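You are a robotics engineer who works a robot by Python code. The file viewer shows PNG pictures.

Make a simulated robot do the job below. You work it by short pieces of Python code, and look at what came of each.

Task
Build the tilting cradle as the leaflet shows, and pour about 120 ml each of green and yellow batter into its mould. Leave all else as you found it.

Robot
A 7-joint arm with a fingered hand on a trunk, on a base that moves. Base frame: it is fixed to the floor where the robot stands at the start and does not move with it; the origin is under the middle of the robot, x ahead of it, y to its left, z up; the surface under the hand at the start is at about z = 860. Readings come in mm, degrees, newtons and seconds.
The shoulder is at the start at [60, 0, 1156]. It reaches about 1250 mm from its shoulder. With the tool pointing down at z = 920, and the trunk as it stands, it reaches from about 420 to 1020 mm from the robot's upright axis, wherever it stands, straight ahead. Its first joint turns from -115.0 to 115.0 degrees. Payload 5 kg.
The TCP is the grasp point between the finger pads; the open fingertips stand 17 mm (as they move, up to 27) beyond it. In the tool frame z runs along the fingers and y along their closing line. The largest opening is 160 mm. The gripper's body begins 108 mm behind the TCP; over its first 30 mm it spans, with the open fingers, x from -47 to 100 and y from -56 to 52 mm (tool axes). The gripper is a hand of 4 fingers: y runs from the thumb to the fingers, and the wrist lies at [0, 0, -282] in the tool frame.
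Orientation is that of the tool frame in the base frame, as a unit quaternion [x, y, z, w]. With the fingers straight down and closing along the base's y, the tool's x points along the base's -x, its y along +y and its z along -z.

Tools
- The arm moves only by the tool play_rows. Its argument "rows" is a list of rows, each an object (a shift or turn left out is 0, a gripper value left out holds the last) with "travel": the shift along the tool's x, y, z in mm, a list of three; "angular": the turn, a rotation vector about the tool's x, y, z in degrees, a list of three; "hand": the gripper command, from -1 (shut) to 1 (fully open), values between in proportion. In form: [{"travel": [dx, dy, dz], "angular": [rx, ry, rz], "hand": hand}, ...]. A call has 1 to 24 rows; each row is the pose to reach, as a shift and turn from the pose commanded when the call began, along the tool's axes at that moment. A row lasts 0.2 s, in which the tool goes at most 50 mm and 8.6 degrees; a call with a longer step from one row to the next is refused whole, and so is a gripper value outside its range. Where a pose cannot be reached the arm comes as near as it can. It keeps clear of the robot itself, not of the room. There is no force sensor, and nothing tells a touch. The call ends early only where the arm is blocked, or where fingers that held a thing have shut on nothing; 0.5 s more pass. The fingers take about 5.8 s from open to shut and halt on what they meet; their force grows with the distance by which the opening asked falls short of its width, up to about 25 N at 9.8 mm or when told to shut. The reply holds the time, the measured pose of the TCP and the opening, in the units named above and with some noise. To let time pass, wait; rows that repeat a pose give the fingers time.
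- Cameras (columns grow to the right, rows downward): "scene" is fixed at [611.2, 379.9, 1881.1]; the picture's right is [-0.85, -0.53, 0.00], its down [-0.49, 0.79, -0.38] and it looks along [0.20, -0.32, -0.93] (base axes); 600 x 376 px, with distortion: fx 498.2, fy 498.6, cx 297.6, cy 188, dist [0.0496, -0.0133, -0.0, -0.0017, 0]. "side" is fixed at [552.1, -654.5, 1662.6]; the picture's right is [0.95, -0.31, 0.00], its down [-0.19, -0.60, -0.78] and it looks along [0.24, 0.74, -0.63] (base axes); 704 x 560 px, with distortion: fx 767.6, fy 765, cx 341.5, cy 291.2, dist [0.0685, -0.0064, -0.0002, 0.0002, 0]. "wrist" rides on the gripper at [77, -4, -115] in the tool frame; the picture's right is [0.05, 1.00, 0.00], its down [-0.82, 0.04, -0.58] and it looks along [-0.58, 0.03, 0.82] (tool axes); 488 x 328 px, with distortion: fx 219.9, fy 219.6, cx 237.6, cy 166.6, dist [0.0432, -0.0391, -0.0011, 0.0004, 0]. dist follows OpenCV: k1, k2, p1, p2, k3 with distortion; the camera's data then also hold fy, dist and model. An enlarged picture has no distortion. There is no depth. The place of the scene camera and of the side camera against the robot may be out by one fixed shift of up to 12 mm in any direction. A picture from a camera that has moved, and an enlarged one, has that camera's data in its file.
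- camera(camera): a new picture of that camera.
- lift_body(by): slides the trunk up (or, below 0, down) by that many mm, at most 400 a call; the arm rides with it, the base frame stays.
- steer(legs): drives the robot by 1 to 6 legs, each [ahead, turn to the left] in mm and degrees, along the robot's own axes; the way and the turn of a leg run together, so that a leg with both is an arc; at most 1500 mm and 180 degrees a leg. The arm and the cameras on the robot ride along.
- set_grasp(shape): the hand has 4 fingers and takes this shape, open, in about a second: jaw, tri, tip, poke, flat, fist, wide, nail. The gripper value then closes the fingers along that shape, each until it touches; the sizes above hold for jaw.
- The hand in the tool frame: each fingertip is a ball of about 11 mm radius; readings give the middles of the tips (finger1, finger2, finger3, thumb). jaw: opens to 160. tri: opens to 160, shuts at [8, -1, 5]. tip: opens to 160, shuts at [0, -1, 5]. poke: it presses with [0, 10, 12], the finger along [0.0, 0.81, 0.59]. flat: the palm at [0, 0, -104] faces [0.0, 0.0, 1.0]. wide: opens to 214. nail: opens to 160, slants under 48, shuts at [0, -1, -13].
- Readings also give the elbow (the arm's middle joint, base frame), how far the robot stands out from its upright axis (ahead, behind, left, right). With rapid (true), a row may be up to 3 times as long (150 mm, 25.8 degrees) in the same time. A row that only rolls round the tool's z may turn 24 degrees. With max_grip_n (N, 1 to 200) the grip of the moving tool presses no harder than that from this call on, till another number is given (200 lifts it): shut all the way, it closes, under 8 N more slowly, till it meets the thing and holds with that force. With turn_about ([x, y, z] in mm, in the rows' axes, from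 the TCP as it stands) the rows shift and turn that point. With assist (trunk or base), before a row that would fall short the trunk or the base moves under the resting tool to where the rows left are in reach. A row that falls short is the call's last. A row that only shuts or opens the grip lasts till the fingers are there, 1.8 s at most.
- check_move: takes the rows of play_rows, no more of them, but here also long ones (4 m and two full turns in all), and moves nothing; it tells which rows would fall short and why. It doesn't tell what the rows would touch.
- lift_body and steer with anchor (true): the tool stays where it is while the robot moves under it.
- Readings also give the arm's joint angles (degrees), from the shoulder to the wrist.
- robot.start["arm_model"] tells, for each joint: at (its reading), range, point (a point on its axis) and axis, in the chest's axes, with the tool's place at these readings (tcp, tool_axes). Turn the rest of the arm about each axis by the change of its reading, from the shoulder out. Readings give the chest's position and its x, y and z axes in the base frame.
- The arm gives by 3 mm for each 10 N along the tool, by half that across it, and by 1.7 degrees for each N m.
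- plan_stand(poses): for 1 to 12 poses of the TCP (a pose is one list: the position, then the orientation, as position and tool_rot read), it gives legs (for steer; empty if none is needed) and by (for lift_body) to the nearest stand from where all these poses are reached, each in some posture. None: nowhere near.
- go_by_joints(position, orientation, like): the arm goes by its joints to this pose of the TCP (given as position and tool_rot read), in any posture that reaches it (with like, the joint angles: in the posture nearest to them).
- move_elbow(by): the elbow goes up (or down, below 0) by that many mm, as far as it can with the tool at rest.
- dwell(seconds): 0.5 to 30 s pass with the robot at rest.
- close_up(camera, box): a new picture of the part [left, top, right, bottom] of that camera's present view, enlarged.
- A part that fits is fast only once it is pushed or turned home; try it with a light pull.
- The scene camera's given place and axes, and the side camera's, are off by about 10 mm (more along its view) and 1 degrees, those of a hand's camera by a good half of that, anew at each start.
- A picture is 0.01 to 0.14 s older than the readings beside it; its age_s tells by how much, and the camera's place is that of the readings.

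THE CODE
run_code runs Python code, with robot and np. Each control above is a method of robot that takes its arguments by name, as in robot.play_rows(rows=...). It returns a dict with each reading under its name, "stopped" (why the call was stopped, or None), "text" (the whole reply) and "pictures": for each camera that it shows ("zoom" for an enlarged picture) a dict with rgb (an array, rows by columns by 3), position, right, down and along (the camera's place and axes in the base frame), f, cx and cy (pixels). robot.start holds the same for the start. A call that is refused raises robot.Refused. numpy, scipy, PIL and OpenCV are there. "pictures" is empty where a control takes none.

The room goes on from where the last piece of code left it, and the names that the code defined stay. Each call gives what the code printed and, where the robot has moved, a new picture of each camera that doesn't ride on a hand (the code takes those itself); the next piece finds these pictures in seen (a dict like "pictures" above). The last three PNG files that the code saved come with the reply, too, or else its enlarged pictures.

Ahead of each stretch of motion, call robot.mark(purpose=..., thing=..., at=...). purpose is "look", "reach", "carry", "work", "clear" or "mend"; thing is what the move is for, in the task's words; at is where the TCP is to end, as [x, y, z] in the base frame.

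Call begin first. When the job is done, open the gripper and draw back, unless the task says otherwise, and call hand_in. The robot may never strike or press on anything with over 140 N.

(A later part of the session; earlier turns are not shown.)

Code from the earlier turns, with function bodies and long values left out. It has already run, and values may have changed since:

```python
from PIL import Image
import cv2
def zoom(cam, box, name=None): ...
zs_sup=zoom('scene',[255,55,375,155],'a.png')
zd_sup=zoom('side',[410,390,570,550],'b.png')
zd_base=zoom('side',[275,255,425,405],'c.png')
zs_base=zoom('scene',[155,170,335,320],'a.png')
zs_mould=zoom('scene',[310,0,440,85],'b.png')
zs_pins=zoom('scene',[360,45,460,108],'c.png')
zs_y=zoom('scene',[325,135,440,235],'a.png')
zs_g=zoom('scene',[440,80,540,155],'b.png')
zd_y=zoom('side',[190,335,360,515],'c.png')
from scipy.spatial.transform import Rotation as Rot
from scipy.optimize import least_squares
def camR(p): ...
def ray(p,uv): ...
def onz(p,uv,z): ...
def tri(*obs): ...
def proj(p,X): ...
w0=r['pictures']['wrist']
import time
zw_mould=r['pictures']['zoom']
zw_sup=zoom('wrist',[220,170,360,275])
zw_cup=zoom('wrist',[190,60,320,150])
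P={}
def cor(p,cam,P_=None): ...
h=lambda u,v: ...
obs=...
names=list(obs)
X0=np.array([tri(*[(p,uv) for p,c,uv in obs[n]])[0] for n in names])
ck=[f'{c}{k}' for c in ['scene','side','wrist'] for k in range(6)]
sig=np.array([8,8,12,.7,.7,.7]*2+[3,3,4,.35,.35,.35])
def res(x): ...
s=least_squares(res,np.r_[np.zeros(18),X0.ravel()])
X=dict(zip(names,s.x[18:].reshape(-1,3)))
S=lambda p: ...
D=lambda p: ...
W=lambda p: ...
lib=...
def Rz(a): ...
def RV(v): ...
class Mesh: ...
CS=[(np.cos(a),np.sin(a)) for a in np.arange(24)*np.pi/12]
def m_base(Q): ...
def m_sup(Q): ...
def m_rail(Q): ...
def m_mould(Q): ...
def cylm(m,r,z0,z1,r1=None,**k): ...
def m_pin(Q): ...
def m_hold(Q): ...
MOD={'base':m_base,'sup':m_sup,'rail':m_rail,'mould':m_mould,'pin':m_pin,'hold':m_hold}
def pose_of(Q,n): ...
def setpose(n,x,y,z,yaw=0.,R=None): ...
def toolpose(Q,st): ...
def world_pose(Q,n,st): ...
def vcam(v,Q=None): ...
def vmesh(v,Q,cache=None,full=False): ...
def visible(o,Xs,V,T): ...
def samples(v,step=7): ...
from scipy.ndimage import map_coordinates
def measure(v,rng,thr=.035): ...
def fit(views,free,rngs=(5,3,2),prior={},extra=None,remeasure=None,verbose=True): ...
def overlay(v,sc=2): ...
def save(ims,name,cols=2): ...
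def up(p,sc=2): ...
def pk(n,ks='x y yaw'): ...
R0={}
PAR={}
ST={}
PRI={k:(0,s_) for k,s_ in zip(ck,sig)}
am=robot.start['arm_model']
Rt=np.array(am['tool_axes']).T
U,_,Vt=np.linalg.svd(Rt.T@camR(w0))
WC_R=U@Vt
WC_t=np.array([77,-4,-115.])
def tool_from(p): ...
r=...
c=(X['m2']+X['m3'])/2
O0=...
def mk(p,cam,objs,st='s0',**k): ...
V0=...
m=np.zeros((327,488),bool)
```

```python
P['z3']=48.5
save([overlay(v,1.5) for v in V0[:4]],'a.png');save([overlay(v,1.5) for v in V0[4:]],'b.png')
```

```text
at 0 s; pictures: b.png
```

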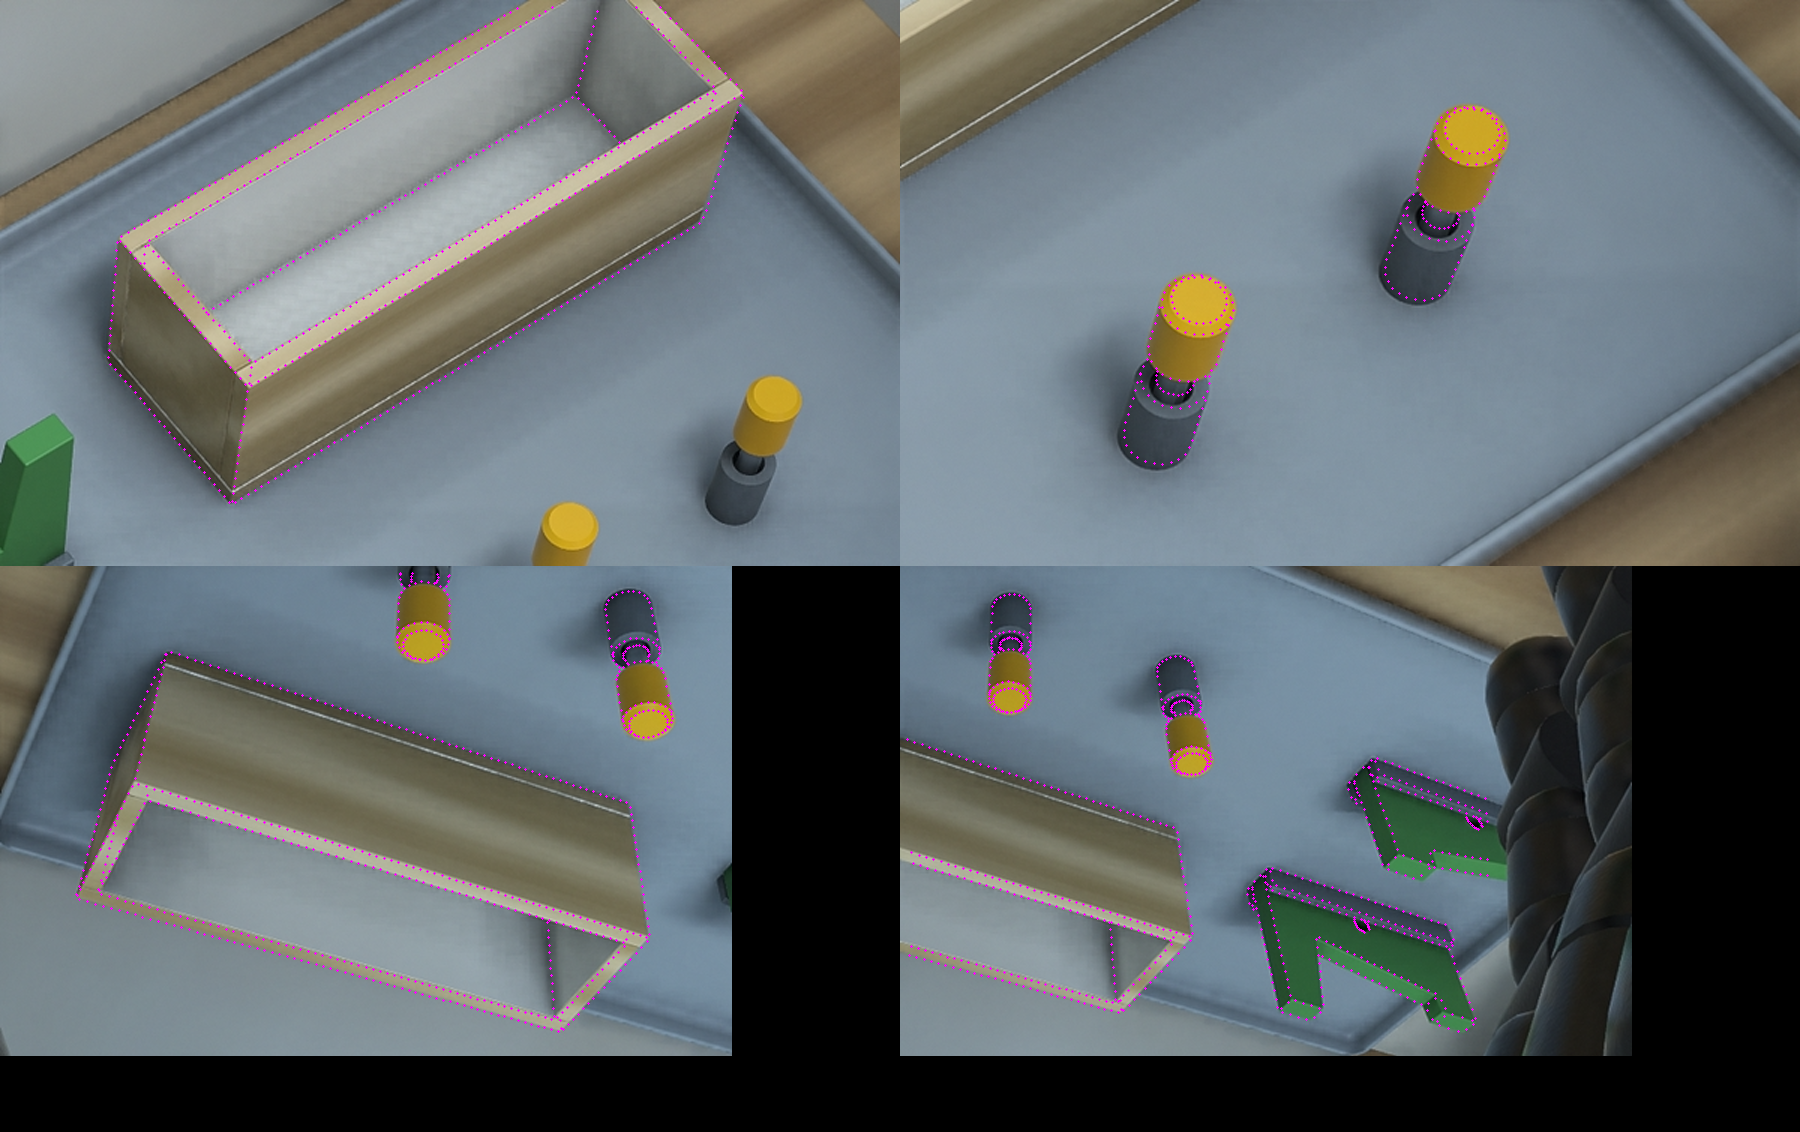

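View /workdir/runs/start0/a.png

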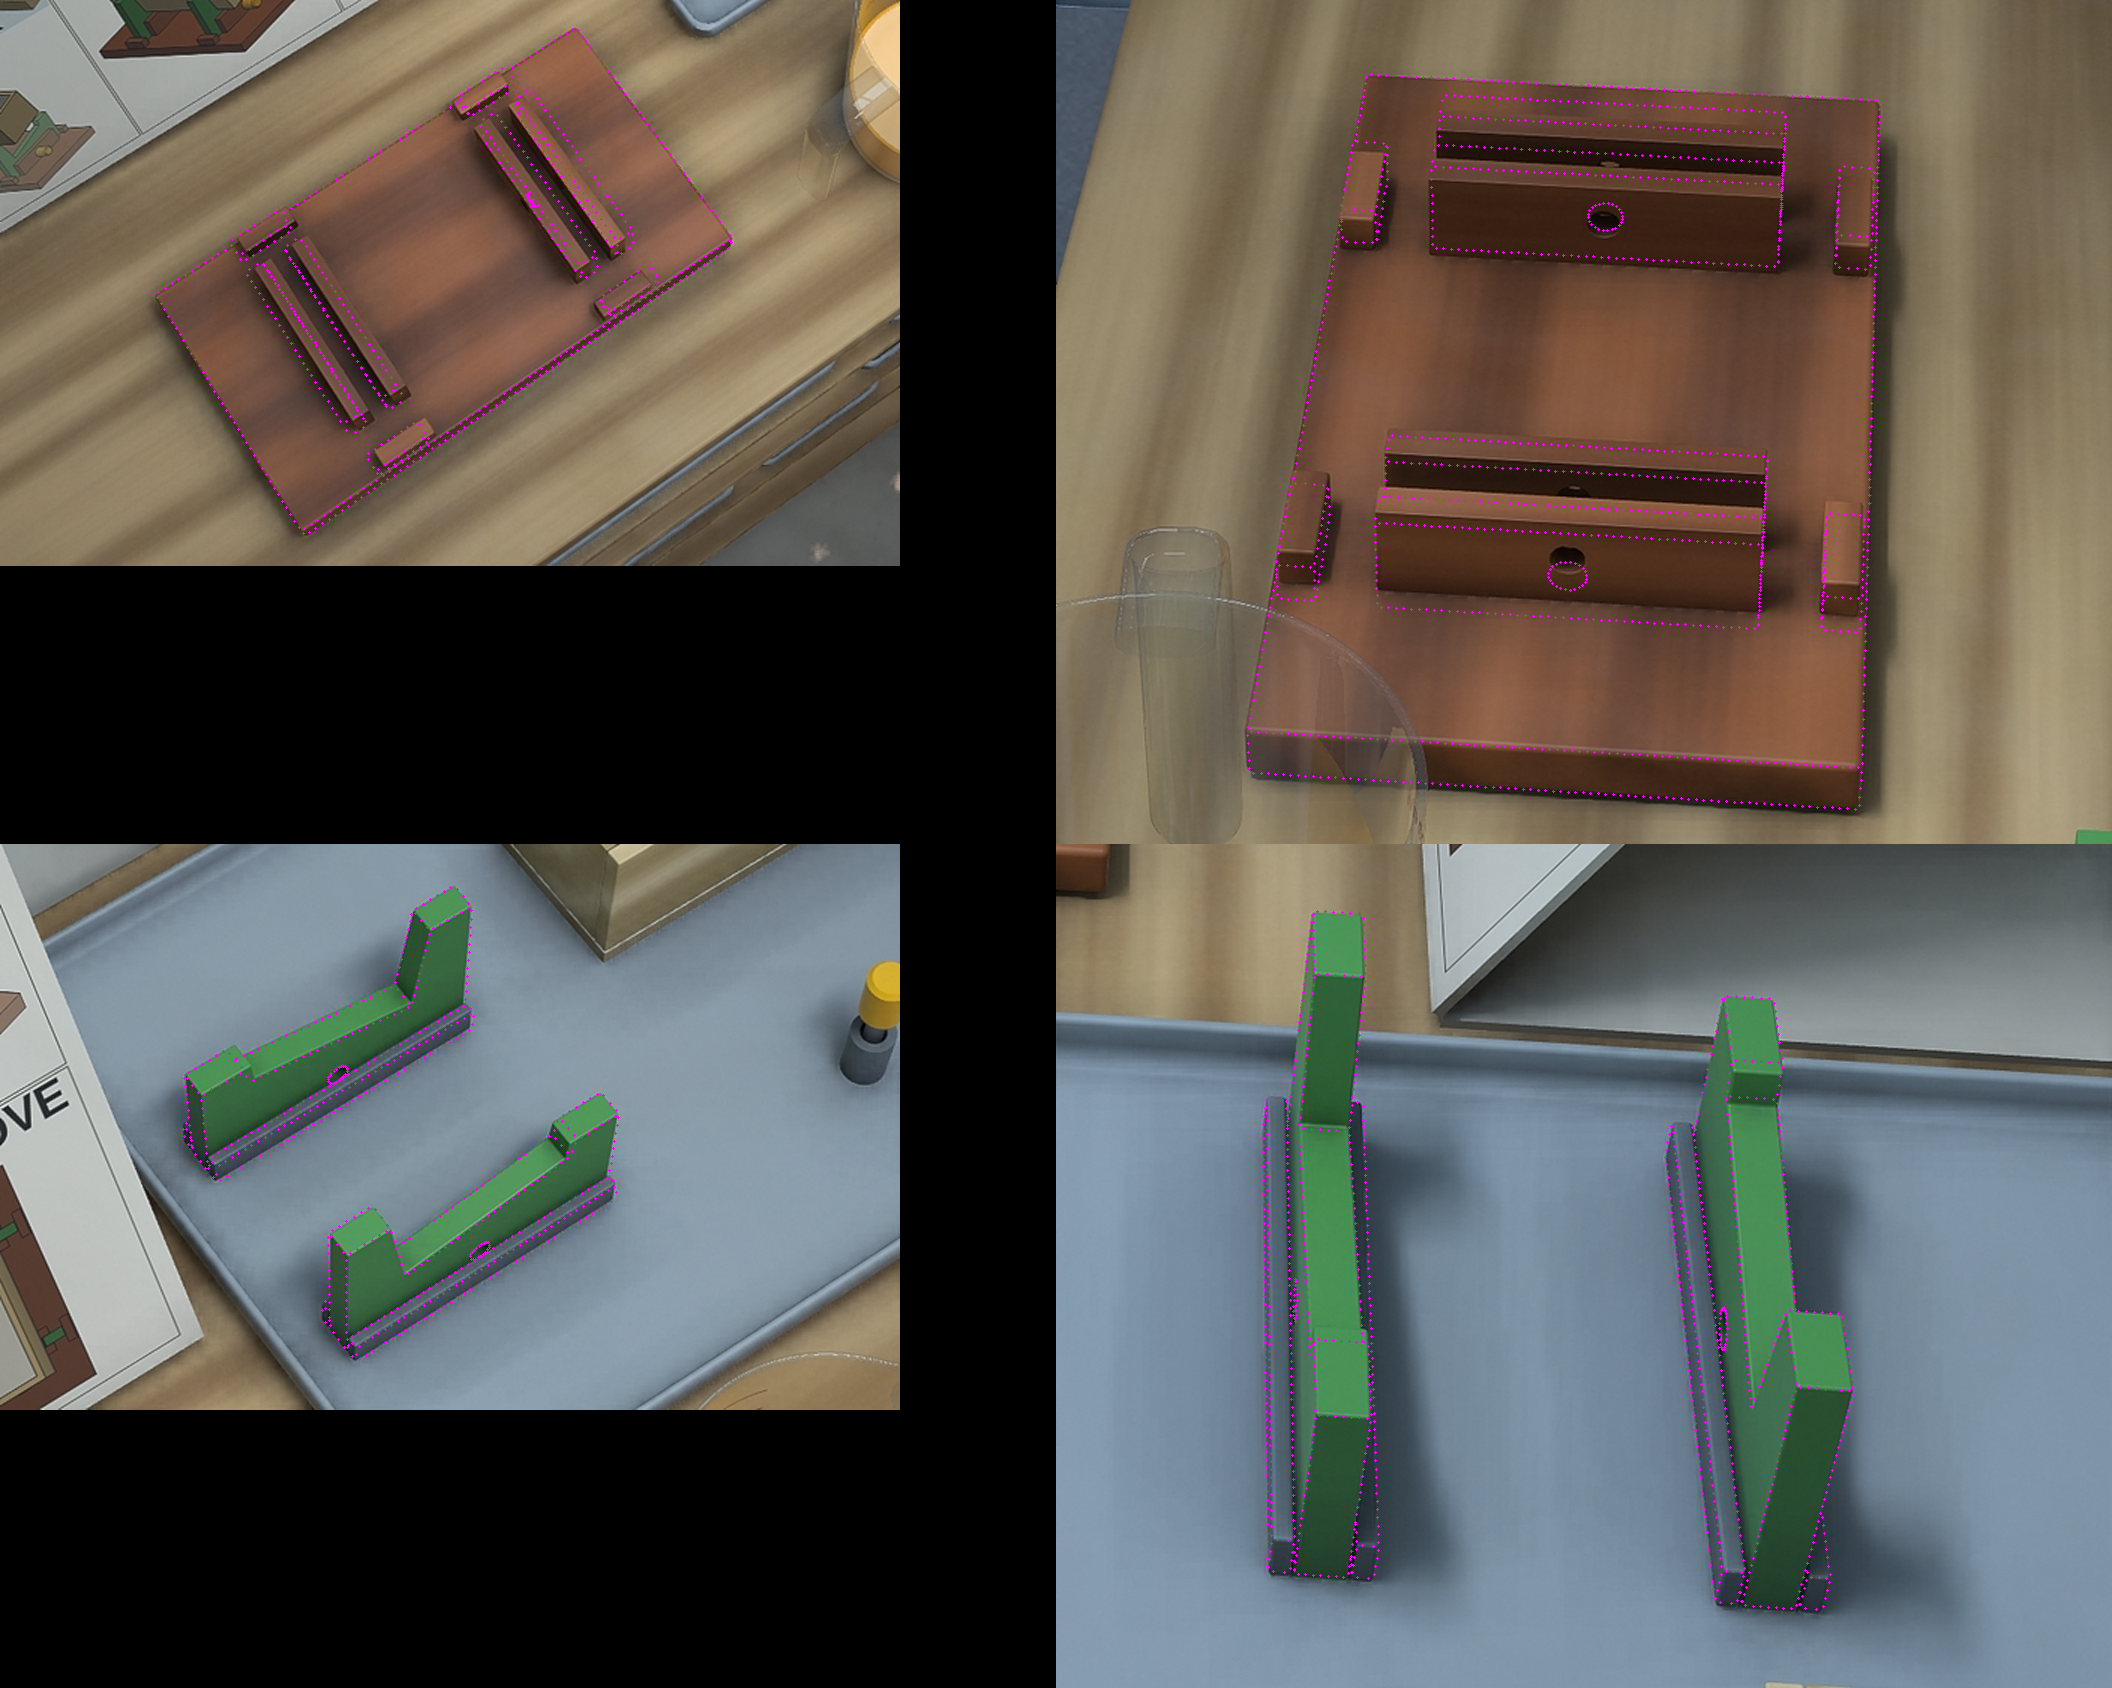

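```python
def zat(cam,X,sc=6.,pic=None,st=None):
    # enlarged picture centred on a 3D point
    if cam=='wrist':
        c=vcam(dict(p=w0,cam='wrist',st=st))
    else: c=cor(robot.start['pictures'][cam],cam)
    Hh,Ww=c['rgb'].shape[:2];u,v=proj(c,X)[0];w,h_=Ww/sc/2,Hh/sc/2
    u=np.clip(u,w,Ww-w);v=np.clip(v,h_,Hh-h_)
    return zoom(cam,[int(max(0,u-w)),int(max(0,v-h_)),int(min(Ww,u+w)),int(min(Hh,v+h_))])
def L2W(n,x,st='s0'):
    R,t=world_pose(P,n,st);return np.array(x,float)@R.T+t
P.update(bs=71,wo=15.5,wg=14,wh=28.5,sl=15,x4=-41,x3=-39.5,pR=10,oR=10,hh=15)
for sg in(-1,1):
    for cam in('scene','side'):
        V0.append(mk(zat(cam,L2W('base',[0,sg*71,15]),5 if cam=='scene' else 6),cam,O0[:1]))
for n in 'AB':
    V0.append(mk(zat('scene',L2W(n,[0,0,40]),6),'scene',O0[1:5]))
dims='bW bL bT bs wl wg wo wh se so sl sh hr hh sL sH sh2 sT x1 x2 z2 x3 z3 x4 shx shr shh rl ri ro rh mW mL mH mw mw2 mf pR pH pc pr oR oH or ztray zpin'.split()
poses=pk('base','x y z yaw')+pk('A')+pk('B')+pk('M')+sum([pk(n,'x y') for n in('P1','P2','H1','H2')],[])
t0=time.time()
fit(V0,dims+poses+ck,rngs=(5,4,3,2))
print(time.time()-t0)
save([overlay(v,1.4) for v in V0[8:12]],'a.png');save([overlay(v,1.5) for v in V0[12:]+V0[5:7]],'b.png')
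```

```text
views [(473, 0.25), (870, 0.25), (407, 0.01), (765, 0.24), (401, 0.02), (250, 0.23), (541, 0.24), (639, 0.24), (457, 0.21), (785, 0.25), (467, 0.25), (667, 0.27), (523, 0.02), (388, 0.02)]
bW=155.73(0.97); bL=279.96(1.75); bT=17.73(0.20); bs=70.28(0.44); wl=50.03(0.31); wg=13.04(0.11); wo=16.46(0.11); wh=27.85(0.18); se=66.04(0.41); so=76.09(0.48); sl=15.80(0.13); sh=11.56(0.14); hr=4.80(0.10); hh=14.85(0.17); sL=129.71(0.82); sH=79.99(0.56); sh2=59.53(0.44); sT=11.83(0.10); x1=45.04(0.35); x2=37.47(0.36); z2=35.48(0.39); x3=-40.12(0.36); z3=49.11(0.41); x4=-41.19(0.32); shx=0.02(0.20); shr=5.05(0.18); shh=14.29(0.36); rl=64.85(0.43); ri=7.20(0.08); ro=11.70(0.09); rh=13.13(0.19); mW=75.90(0.50); mL=219.98(1.38); mH=69.30(0.47); mw=7.63(0.15); mw2=7.67(0.23); mf=7.60(0.47); pR=9.35(0.10); pH=19.99(0.35); pc=-0.05(0.11); pr=4.10(0.32); oR=9.85(0.11); oH=24.91(0.37); or=5.69(0.13); ztray=853.42(3.53); zpin=895.04(3.36); base.x=868.48(3.19); base.y=198.07(3.79); base.z=866.45(3.49); base.yaw=-23.28(0.22); A.x=875.00(2.74); A.y=-116.82(2.61); A.yaw=66.71(0.22); B.x=967.09(3.06); B.y=-156.27(2.69); B.yaw=-113.32(0.22); M.x=890.17(2.77); M.y=-384.98(2.54); M.yaw=-23.31(0.23); P1.x=781.17(2.42); P1.y=-283.78(2.28); P2.x=745.43(2.38); P2.y=-366.55(2.31); H1.x=781.10(2.42); H1.y=-283.60(2.29); H2.x=745.38(2.38); H2.y=-366.39(2.32); scene0=-19.64(3.89); scene1=-13.05(3.23); scene2=6.74(6.10); scene3=-0.97(0.07); scene4=0.48(0.11); scene5=-0.10(0.20); side0=6.78(2.74); side1=14.02(2.77); side2=11.01(4.57); side3=0.97(0.03); side4=0.80(0.17); side5=0.25(0.14); wrist0=1.39(2.32); wrist1=-1.84(2.41); wrist2=-5.66(3.03); wrist3=0.33(0.11); wrist4=-0.43(0.15); wrist5=0.64(0.18)
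6.389446258544922
at 0 s; pictures: a.png, b.png
```

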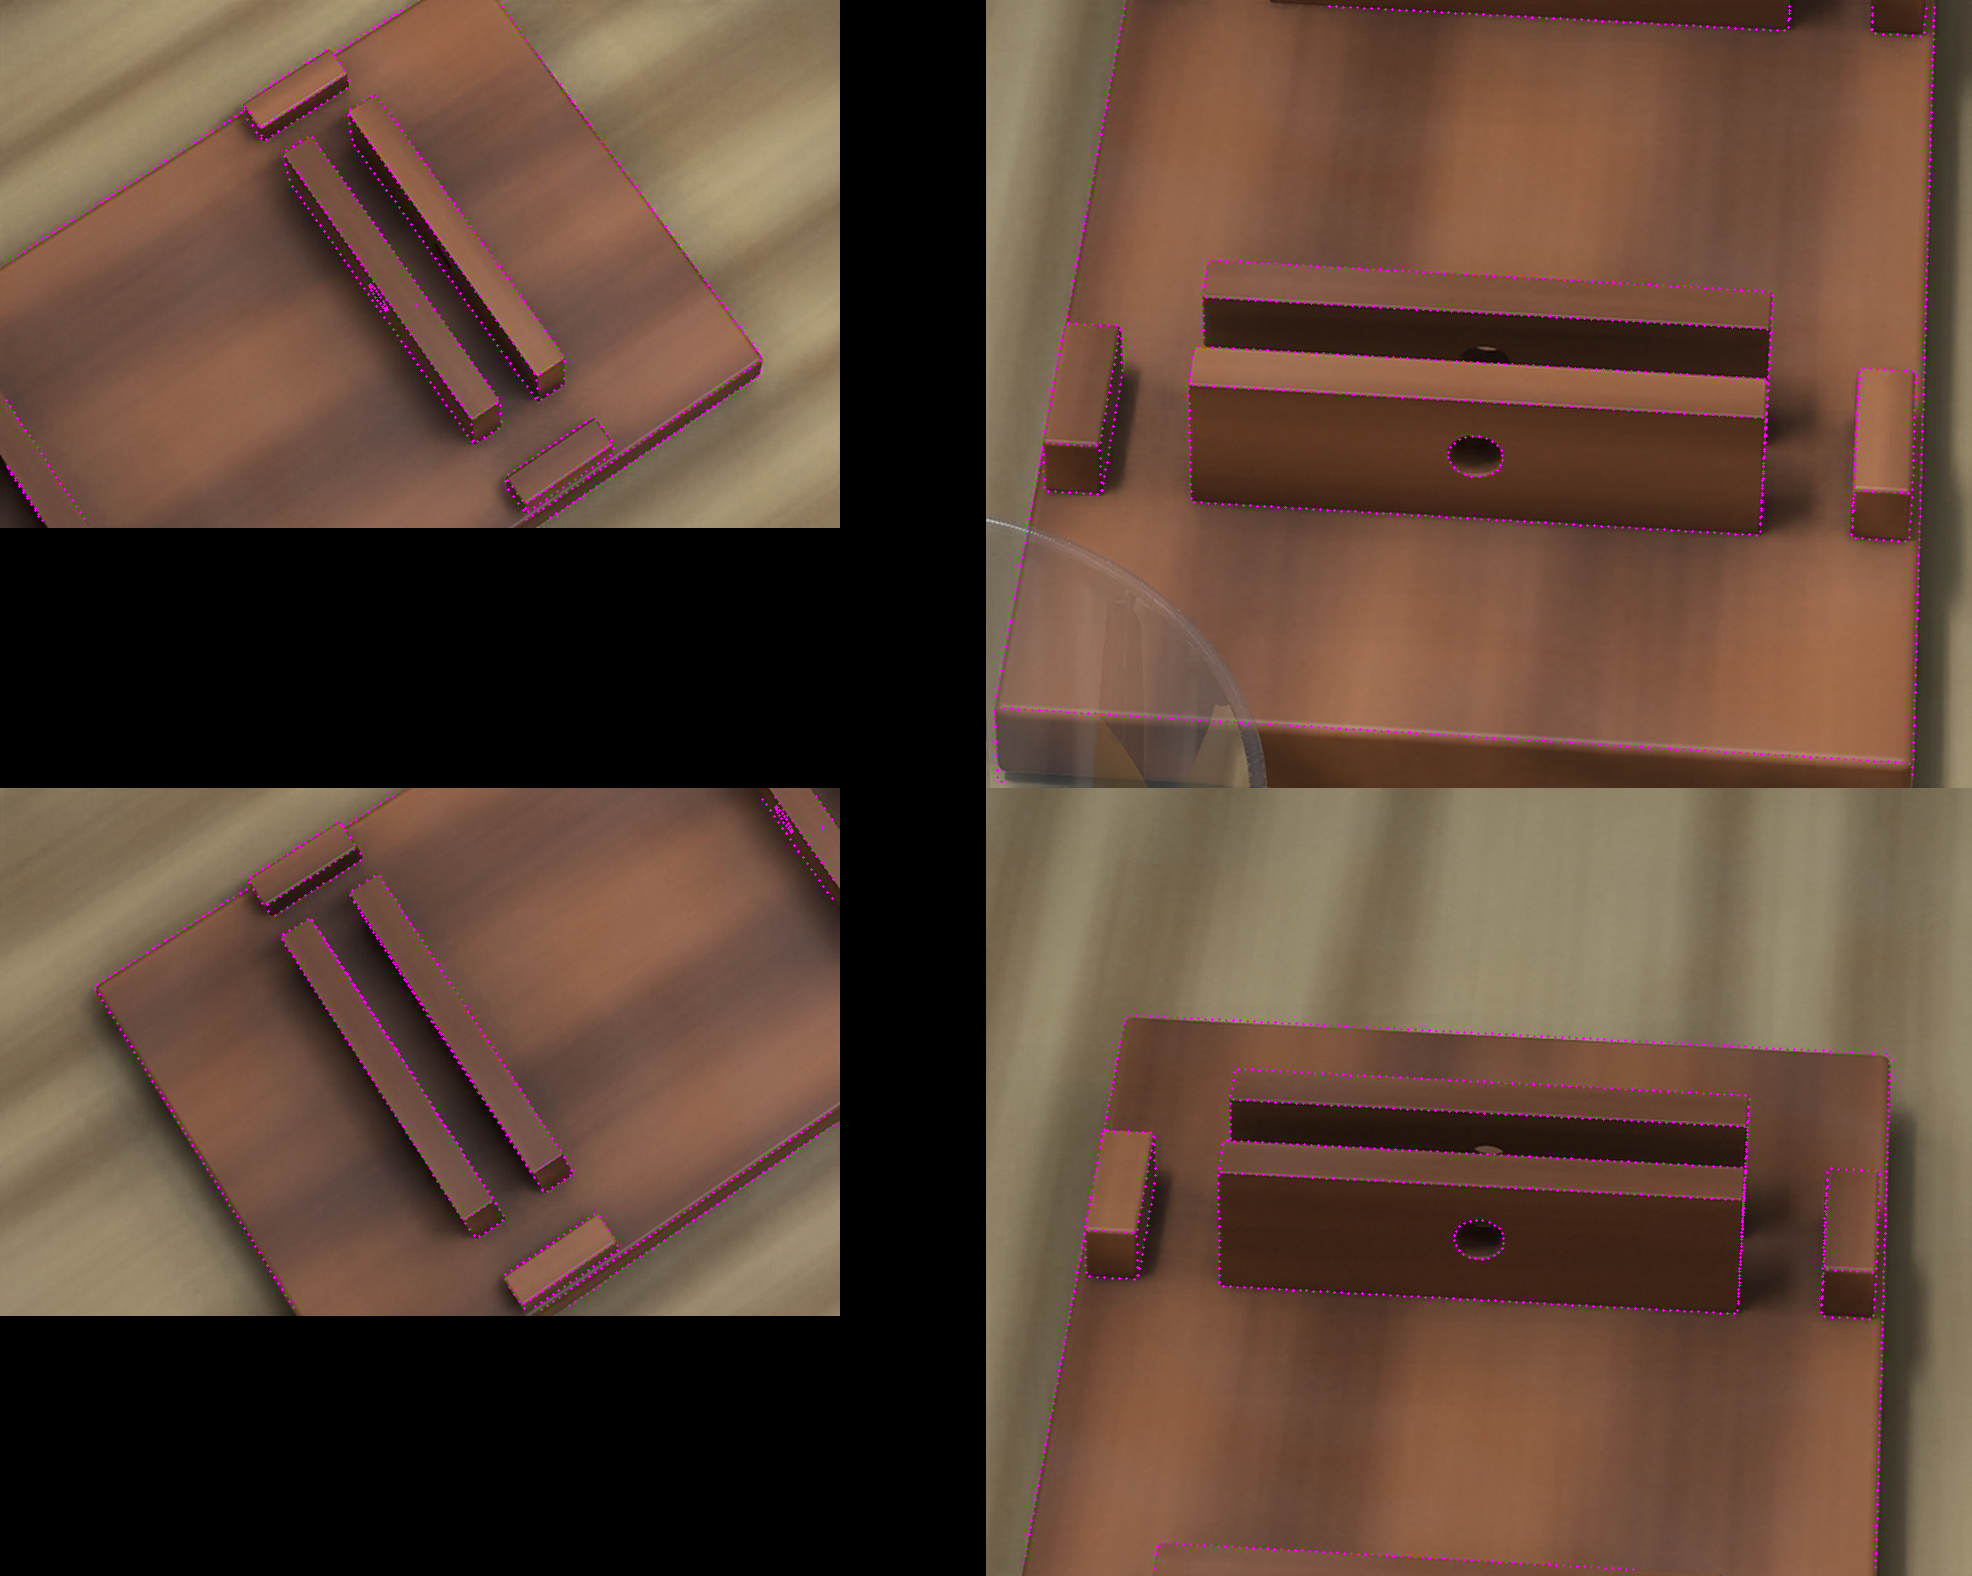

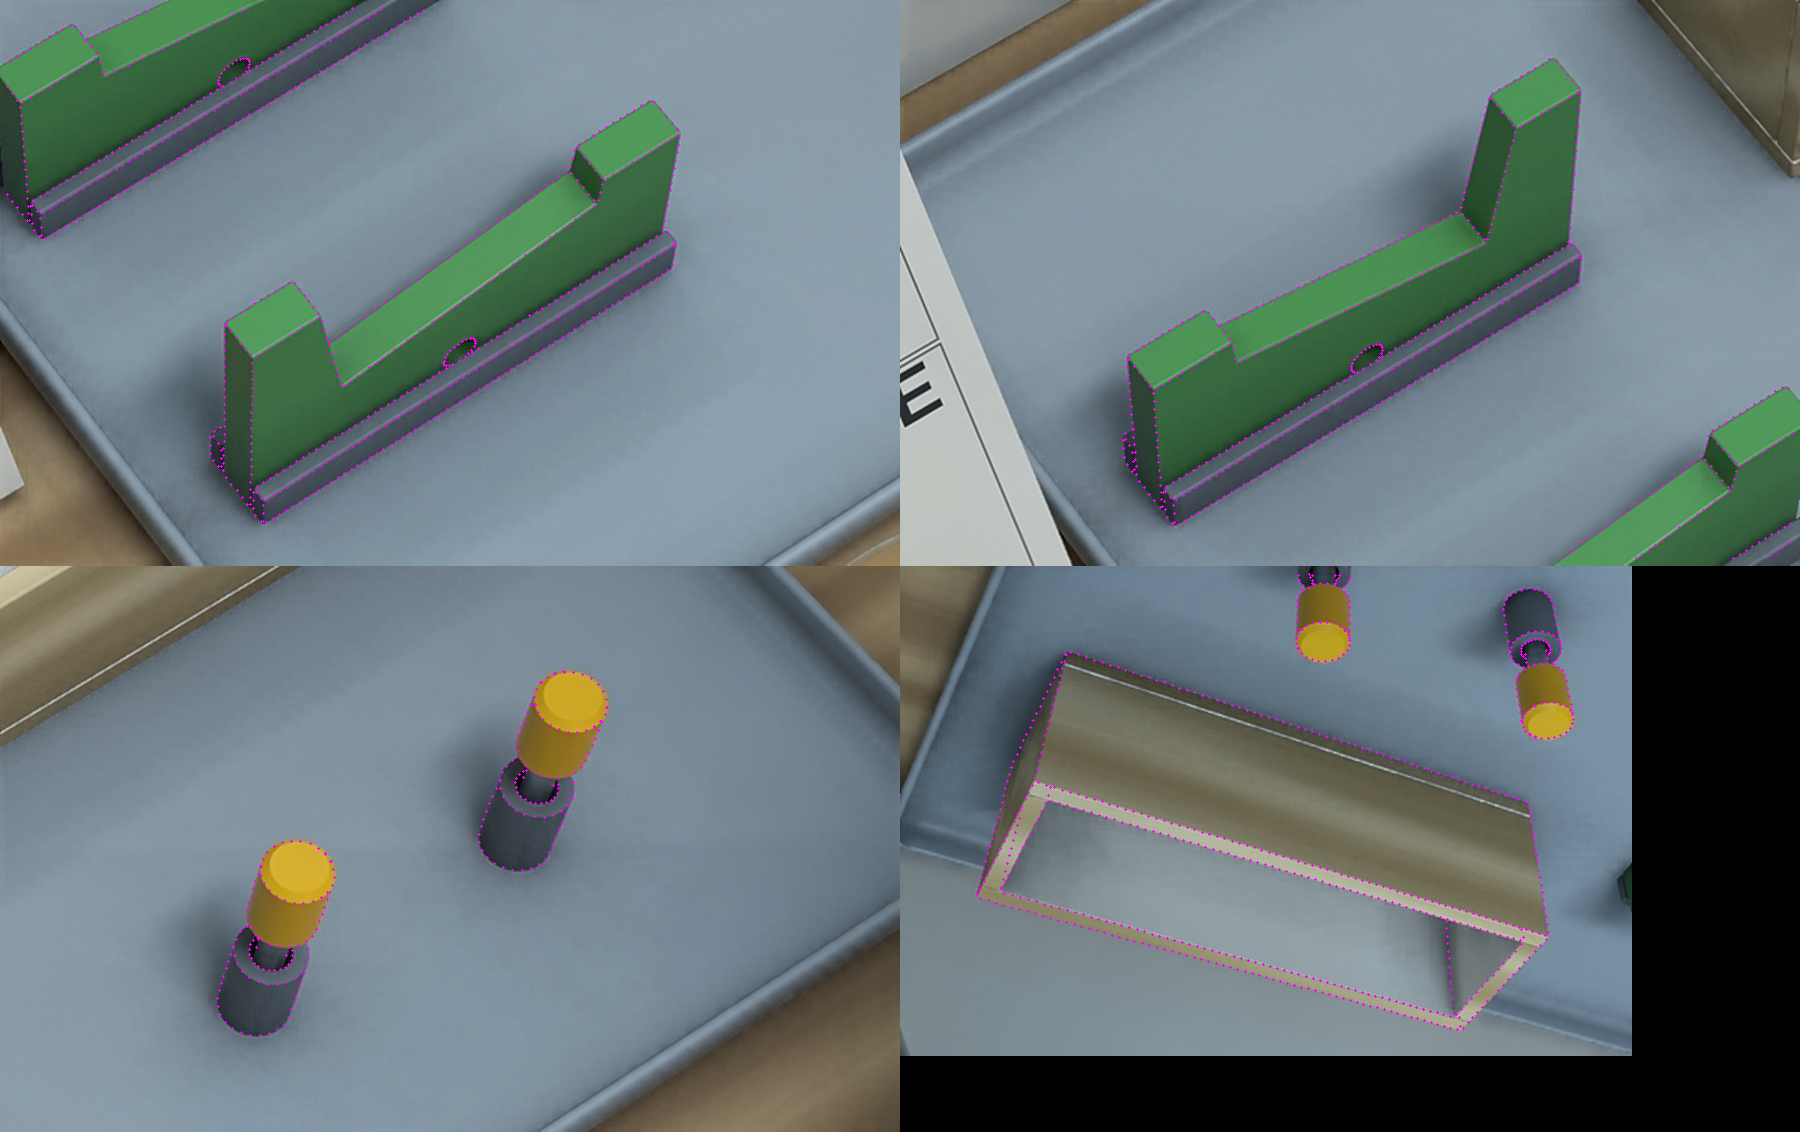

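```python
lib=lib.replace("v['m']=(a[ok],b[ok],t[ok],(q+s2[i][:,None]*n)[ok],n[ok])",
"ii=np.arange(len(i));i=np.clip(i,2,len(s2)-3);gl,gr=g[ii,i-2],g[ii,i+2];sub=np.clip(.5*(gl-gr)/np.minimum(gl-2*gm+gr,-1e-6),-.6,.6)*.5\n    v['m']=(a[ok],b[ok],t[ok],(q+(s2[i]+sub)[:,None]*n)[ok],n[ok])")
exec(lib)
P.update(pc=2,pH=24,zpin=893)
dims=[d for d in dims if d!='pc']
fit(V0,dims+poses+ck,rngs=(3,2,2))
YAW=P['base.yaw'];RT=Rz(YAW)
toT=lambda X:np.array(X)@RT
frT=lambda X:np.array(X,float)@RT.T
sc0=robot.start['pictures']['scene'];sd0=robot.start['pictures']['side']
for n,a,b in [('leaf top right',(222,20),(619,277)),('leaf bottom right',(271,143),(462,420)),('leaf top left',(8,133),(562,116)),('leaf bottom left',(104,243),(451,247))]:
    x,e=tri((S(sc0),a),(D(sd0),b));print(n,toT(x),e)
zt=P['base.z']-16
for n,a in [('front edge',(211,376)),('front right corner',(553,117)),('back left',(28,188)),('back edge',(250,57))]: print(n,toT(onz(S(sc0),a,zt)))
for n,a in [('front left',(279,219)),('back',(640,520)),('stand corner',(604,432))]: print(n,toT(onz(D(sd0),a,zt)))
for n,a in [('tray',(312,180)),('tray',(473,73)),('tray',(243,68))]: print(n,toT(onz(S(sc0),a,zt+12)))
for n in ['base','A','B','M','P1','P2']: print(n,toT(L2W(n,[0,0,0])))
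a=zoom('scene',[490,0,600,110]);b=zoom('side',[0,360,260,560]);c=zoom('scene',[400,260,600,376]);d=zoom('wrist',[330,100,470,210]);e=zoom('wrist',[50,130,180,240])
save([up(a,1.5),up(b,1),up(c,1.5),up(d,1.5),up(e,1.5)],'a.png')
```

```text
views [(473, 0.19), (869, 0.3), (411, 0.12), (764, 0.19), (401, 0.11), (242, 0.16), (521, 0.18), (624, 0.22), (457, 0.16), (784, 0.27), (469, 0.3), (665, 0.34), (524, 0.11), (388, 0.1)]
bW=155.70(0.97); bL=280.02(1.74); bT=17.69(0.20); bs=70.26(0.44); wl=50.03(0.31); wg=13.04(0.11); wo=16.46(0.11); wh=27.82(0.18); se=66.02(0.41); so=76.08(0.48); sl=15.82(0.13); sh=11.52(0.14); hr=4.83(0.10); hh=14.81(0.17); sL=129.68(0.82); sH=79.97(0.56); sh2=59.49(0.44); sT=11.84(0.10); x1=45.03(0.35); x2=37.48(0.37); z2=35.43(0.40); x3=-40.11(0.36); z3=49.06(0.42); x4=-41.20(0.32); shx=0.01(0.21); shr=5.12(0.20); shh=14.20(0.37); rl=64.83(0.43); ri=7.20(0.08); ro=11.70(0.09); rh=13.10(0.19); mW=75.87(0.50); mL=219.96(1.37); mH=69.32(0.47); mw=7.62(0.15); mw2=7.64(0.23); mf=7.61(0.48); pR=9.39(0.09); pH=24.05(0.35); pr=4.04(0.34); oR=9.84(0.11); oH=24.93(0.37); or=5.70(0.13); ztray=853.47(3.53); zpin=893.14(3.36); base.x=868.46(3.20); base.y=197.80(3.78); base.z=866.45(3.48); base.yaw=-23.28(0.22); A.x=874.95(2.74); A.y=-117.04(2.61); A.yaw=66.70(0.22); B.x=967.02(3.05); B.y=-156.51(2.69); B.yaw=-113.32(0.23); M.x=890.07(2.77); M.y=-385.20(2.54); M.yaw=-23.30(0.23); P1.x=781.11(2.42); P1.y=-283.96(2.28); P2.x=745.37(2.38); P2.y=-366.73(2.31); H1.x=781.02(2.42); H1.y=-283.80(2.29); H2.x=745.30(2.38); H2.y=-366.59(2.32); scene0=-19.74(3.89); scene1=-12.99(3.24); scene2=7.00(6.08); scene3=-0.96(0.07); scene4=0.50(0.11); scene5=-0.10(0.21); side0=6.78(2.74); side1=14.01(2.78); side2=11.01(4.55); side3=0.96(0.04); side4=0.80(0.17); side5=0.26(0.14); wrist0=1.29(2.32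); wrist1=-1.86(2.41); wrist2=-5.80(3.03); wrist3=0.33(0.11); wrist4=-0.44(0.15); wrist5=0.64(0.18)
leaf top right [1034.16  344.37 1113.29] [1.0, 1.0]
leaf bottom right [882.86 349.22 853.14] [1.6, 1.6]
leaf top left [1031.37  764.59 1114.76] [1.2, 1.2]
leaf bottom left [883.92 765.11 855.67] [1.1, 1.1]
front edge [535.22 719.22 850.45]
front right corner [ 561.98 -229.1   850.45]
back left [1091.06  842.26  850.45]
back edge [1105.74  259.79  850.45]
front left [560.77 837.4  850.45]
back [1089.65  210.84  850.45]
stand corner [1074.    348.27  850.45]
tray [750.46 327.58 862.45]
tray [ 754.85 -150.21  862.45]
tray [1081.16  294.75  862.45]
base [719.56 524.96 866.45]
A [849.96 238.32 853.47]
B [950.14 238.46 853.47]
M [969.85  -2.02 853.47]
P1 [829.74  47.9  893.14]
P2 [829.63 -42.26 893.14]
at 0 s; pictures: a.png
```

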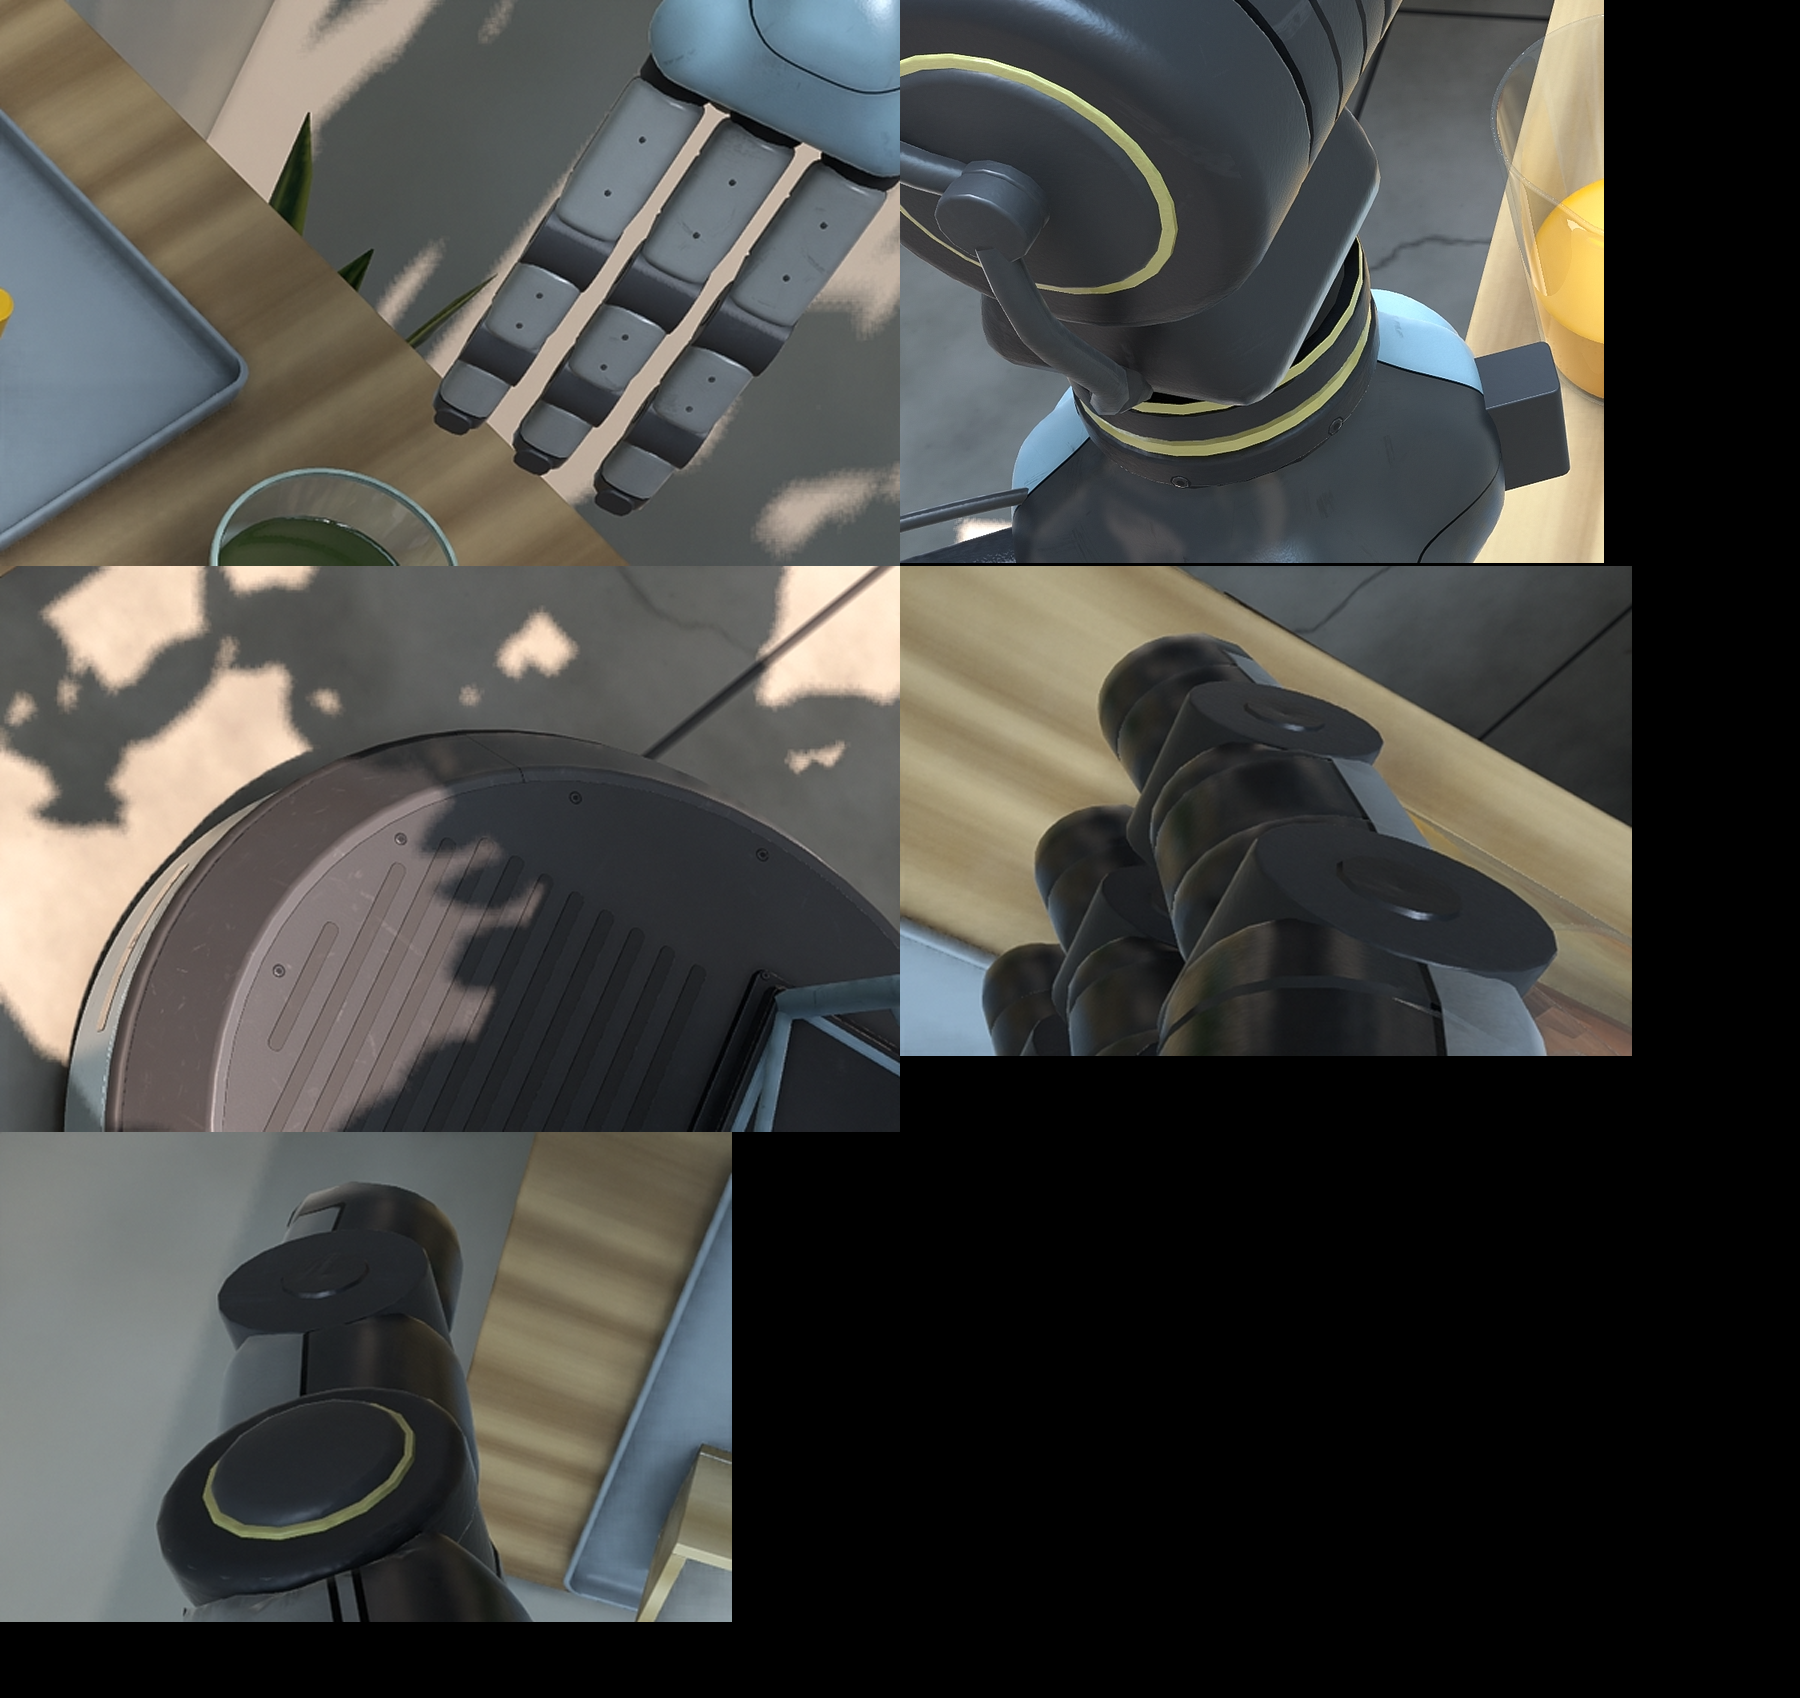

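```python
def circ(obs,x0,fixc=None):
    def res(x):
        c=x if fixc is None else np.r_[fixc,x[2:]]
        r=[]
        for p,pts in obs:
            for uv in pts: r.append(np.linalg.norm(toT(onz(p,uv,c[2]))[:2]-c[:2])-c[3])
        return np.array(r)
    s=least_squares(res,np.array(x0,float));return (s.x if fixc is None else np.r_[fixc,s.x[2:]]),round(float(np.std(s.fun)),2)
hh_=lambda L:[h(*p) for p in L]
rim=circ([(S(zs_g),[(181,148),(283,60),(427,187),(320,276),(390,100),(215,233)]),(W(zw_cup),hh_([(351,360),(636,89),(870,315),(590,592),(800,155),(420,525)]))],[660,-90,950,50]);print('cup rim',rim)
print('cup liquid',circ([(S(zs_g),[(265,106),(386,212),(350,138),(210,124)]),(W(zw_cup),hh_([(383,310),(806,275),(575,510),(450,462),(745,420),(770,170)]))],[660,-90,920,45]))
print('cup bottom',circ([(S(zs_g),[(155,228),(255,324),(190,295)]),(W(zw_cup),hh_([(585,68),(480,102)]))],[660,-90,850,45],rim[0][:2]))
liq=circ([(S(zs_y),[(183,200),(268,127),(367,218),(280,298)]),(D(zd_y),[(358,263),(481,360),(345,464),(224,370)])],[630,220,900,45]);print('jug liquid',liq)
print('jug rim',circ([(S(zs_y),[(189,135),(298,38),(310,251),(225,215),(215,72)]),(D(zd_y),[(178,205),(345,81),(498,200),(230,115),(460,118)])],[630,220,1000,55]))
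print('jug bottom',circ([(S(zs_y),[(265,322),(176,238),(205,298)]),(D(zd_y),[(350,537),(478,455),(270,514)])],[630,220,850,45]))
x,e=tri((S(zs_y),(405,61)),(D(zd_y),(320,335)));print('spout',toT(x),e)
x,e=tri((S(zs_y),(155,255)),(D(zd_y),(360,44)));print('handle top out',toT(x),e)
x,e=tri((S(zs_y),(150,325)),(D(zd_y),(370,215)));print('handle bottom',toT(x),e)
a=zoom('scene',[345,140,405,190]);b=zoom('side',[240,340,340,440]);c=zoom('side',[225,410,335,510])
save([up(a,2)],'a.png');save([up(b,1.3),up(c,1.3)],'b.png')
```

```text
cup rim (array([638.63, -70.26, 919.46,  53.45]), 0.61)
cup liquid (array([638.23, -70.97, 891.83,  46.15]), 0.61)
cup bottom (array([638.63, -70.26, 851.68,  43.1 ]), 0.46)
jug liquid (array([643.39, 240.88, 896.17,  51.28]), 0.72)
jug rim (array([643.33, 239.74, 993.17,  59.25]), 0.42)
jug bottom (array([643.12, 240.3 , 851.94,  51.38]), 0.46)
spout [648.43 168.78 994.87] [0.2, 0.2]
handle top out [639.08 335.47 979.99] [1.8, 1.8]
handle bottom [634.79 334.33 879.23] [2.4, 2.4]
at 0 s; pictures: a.png, b.png
```

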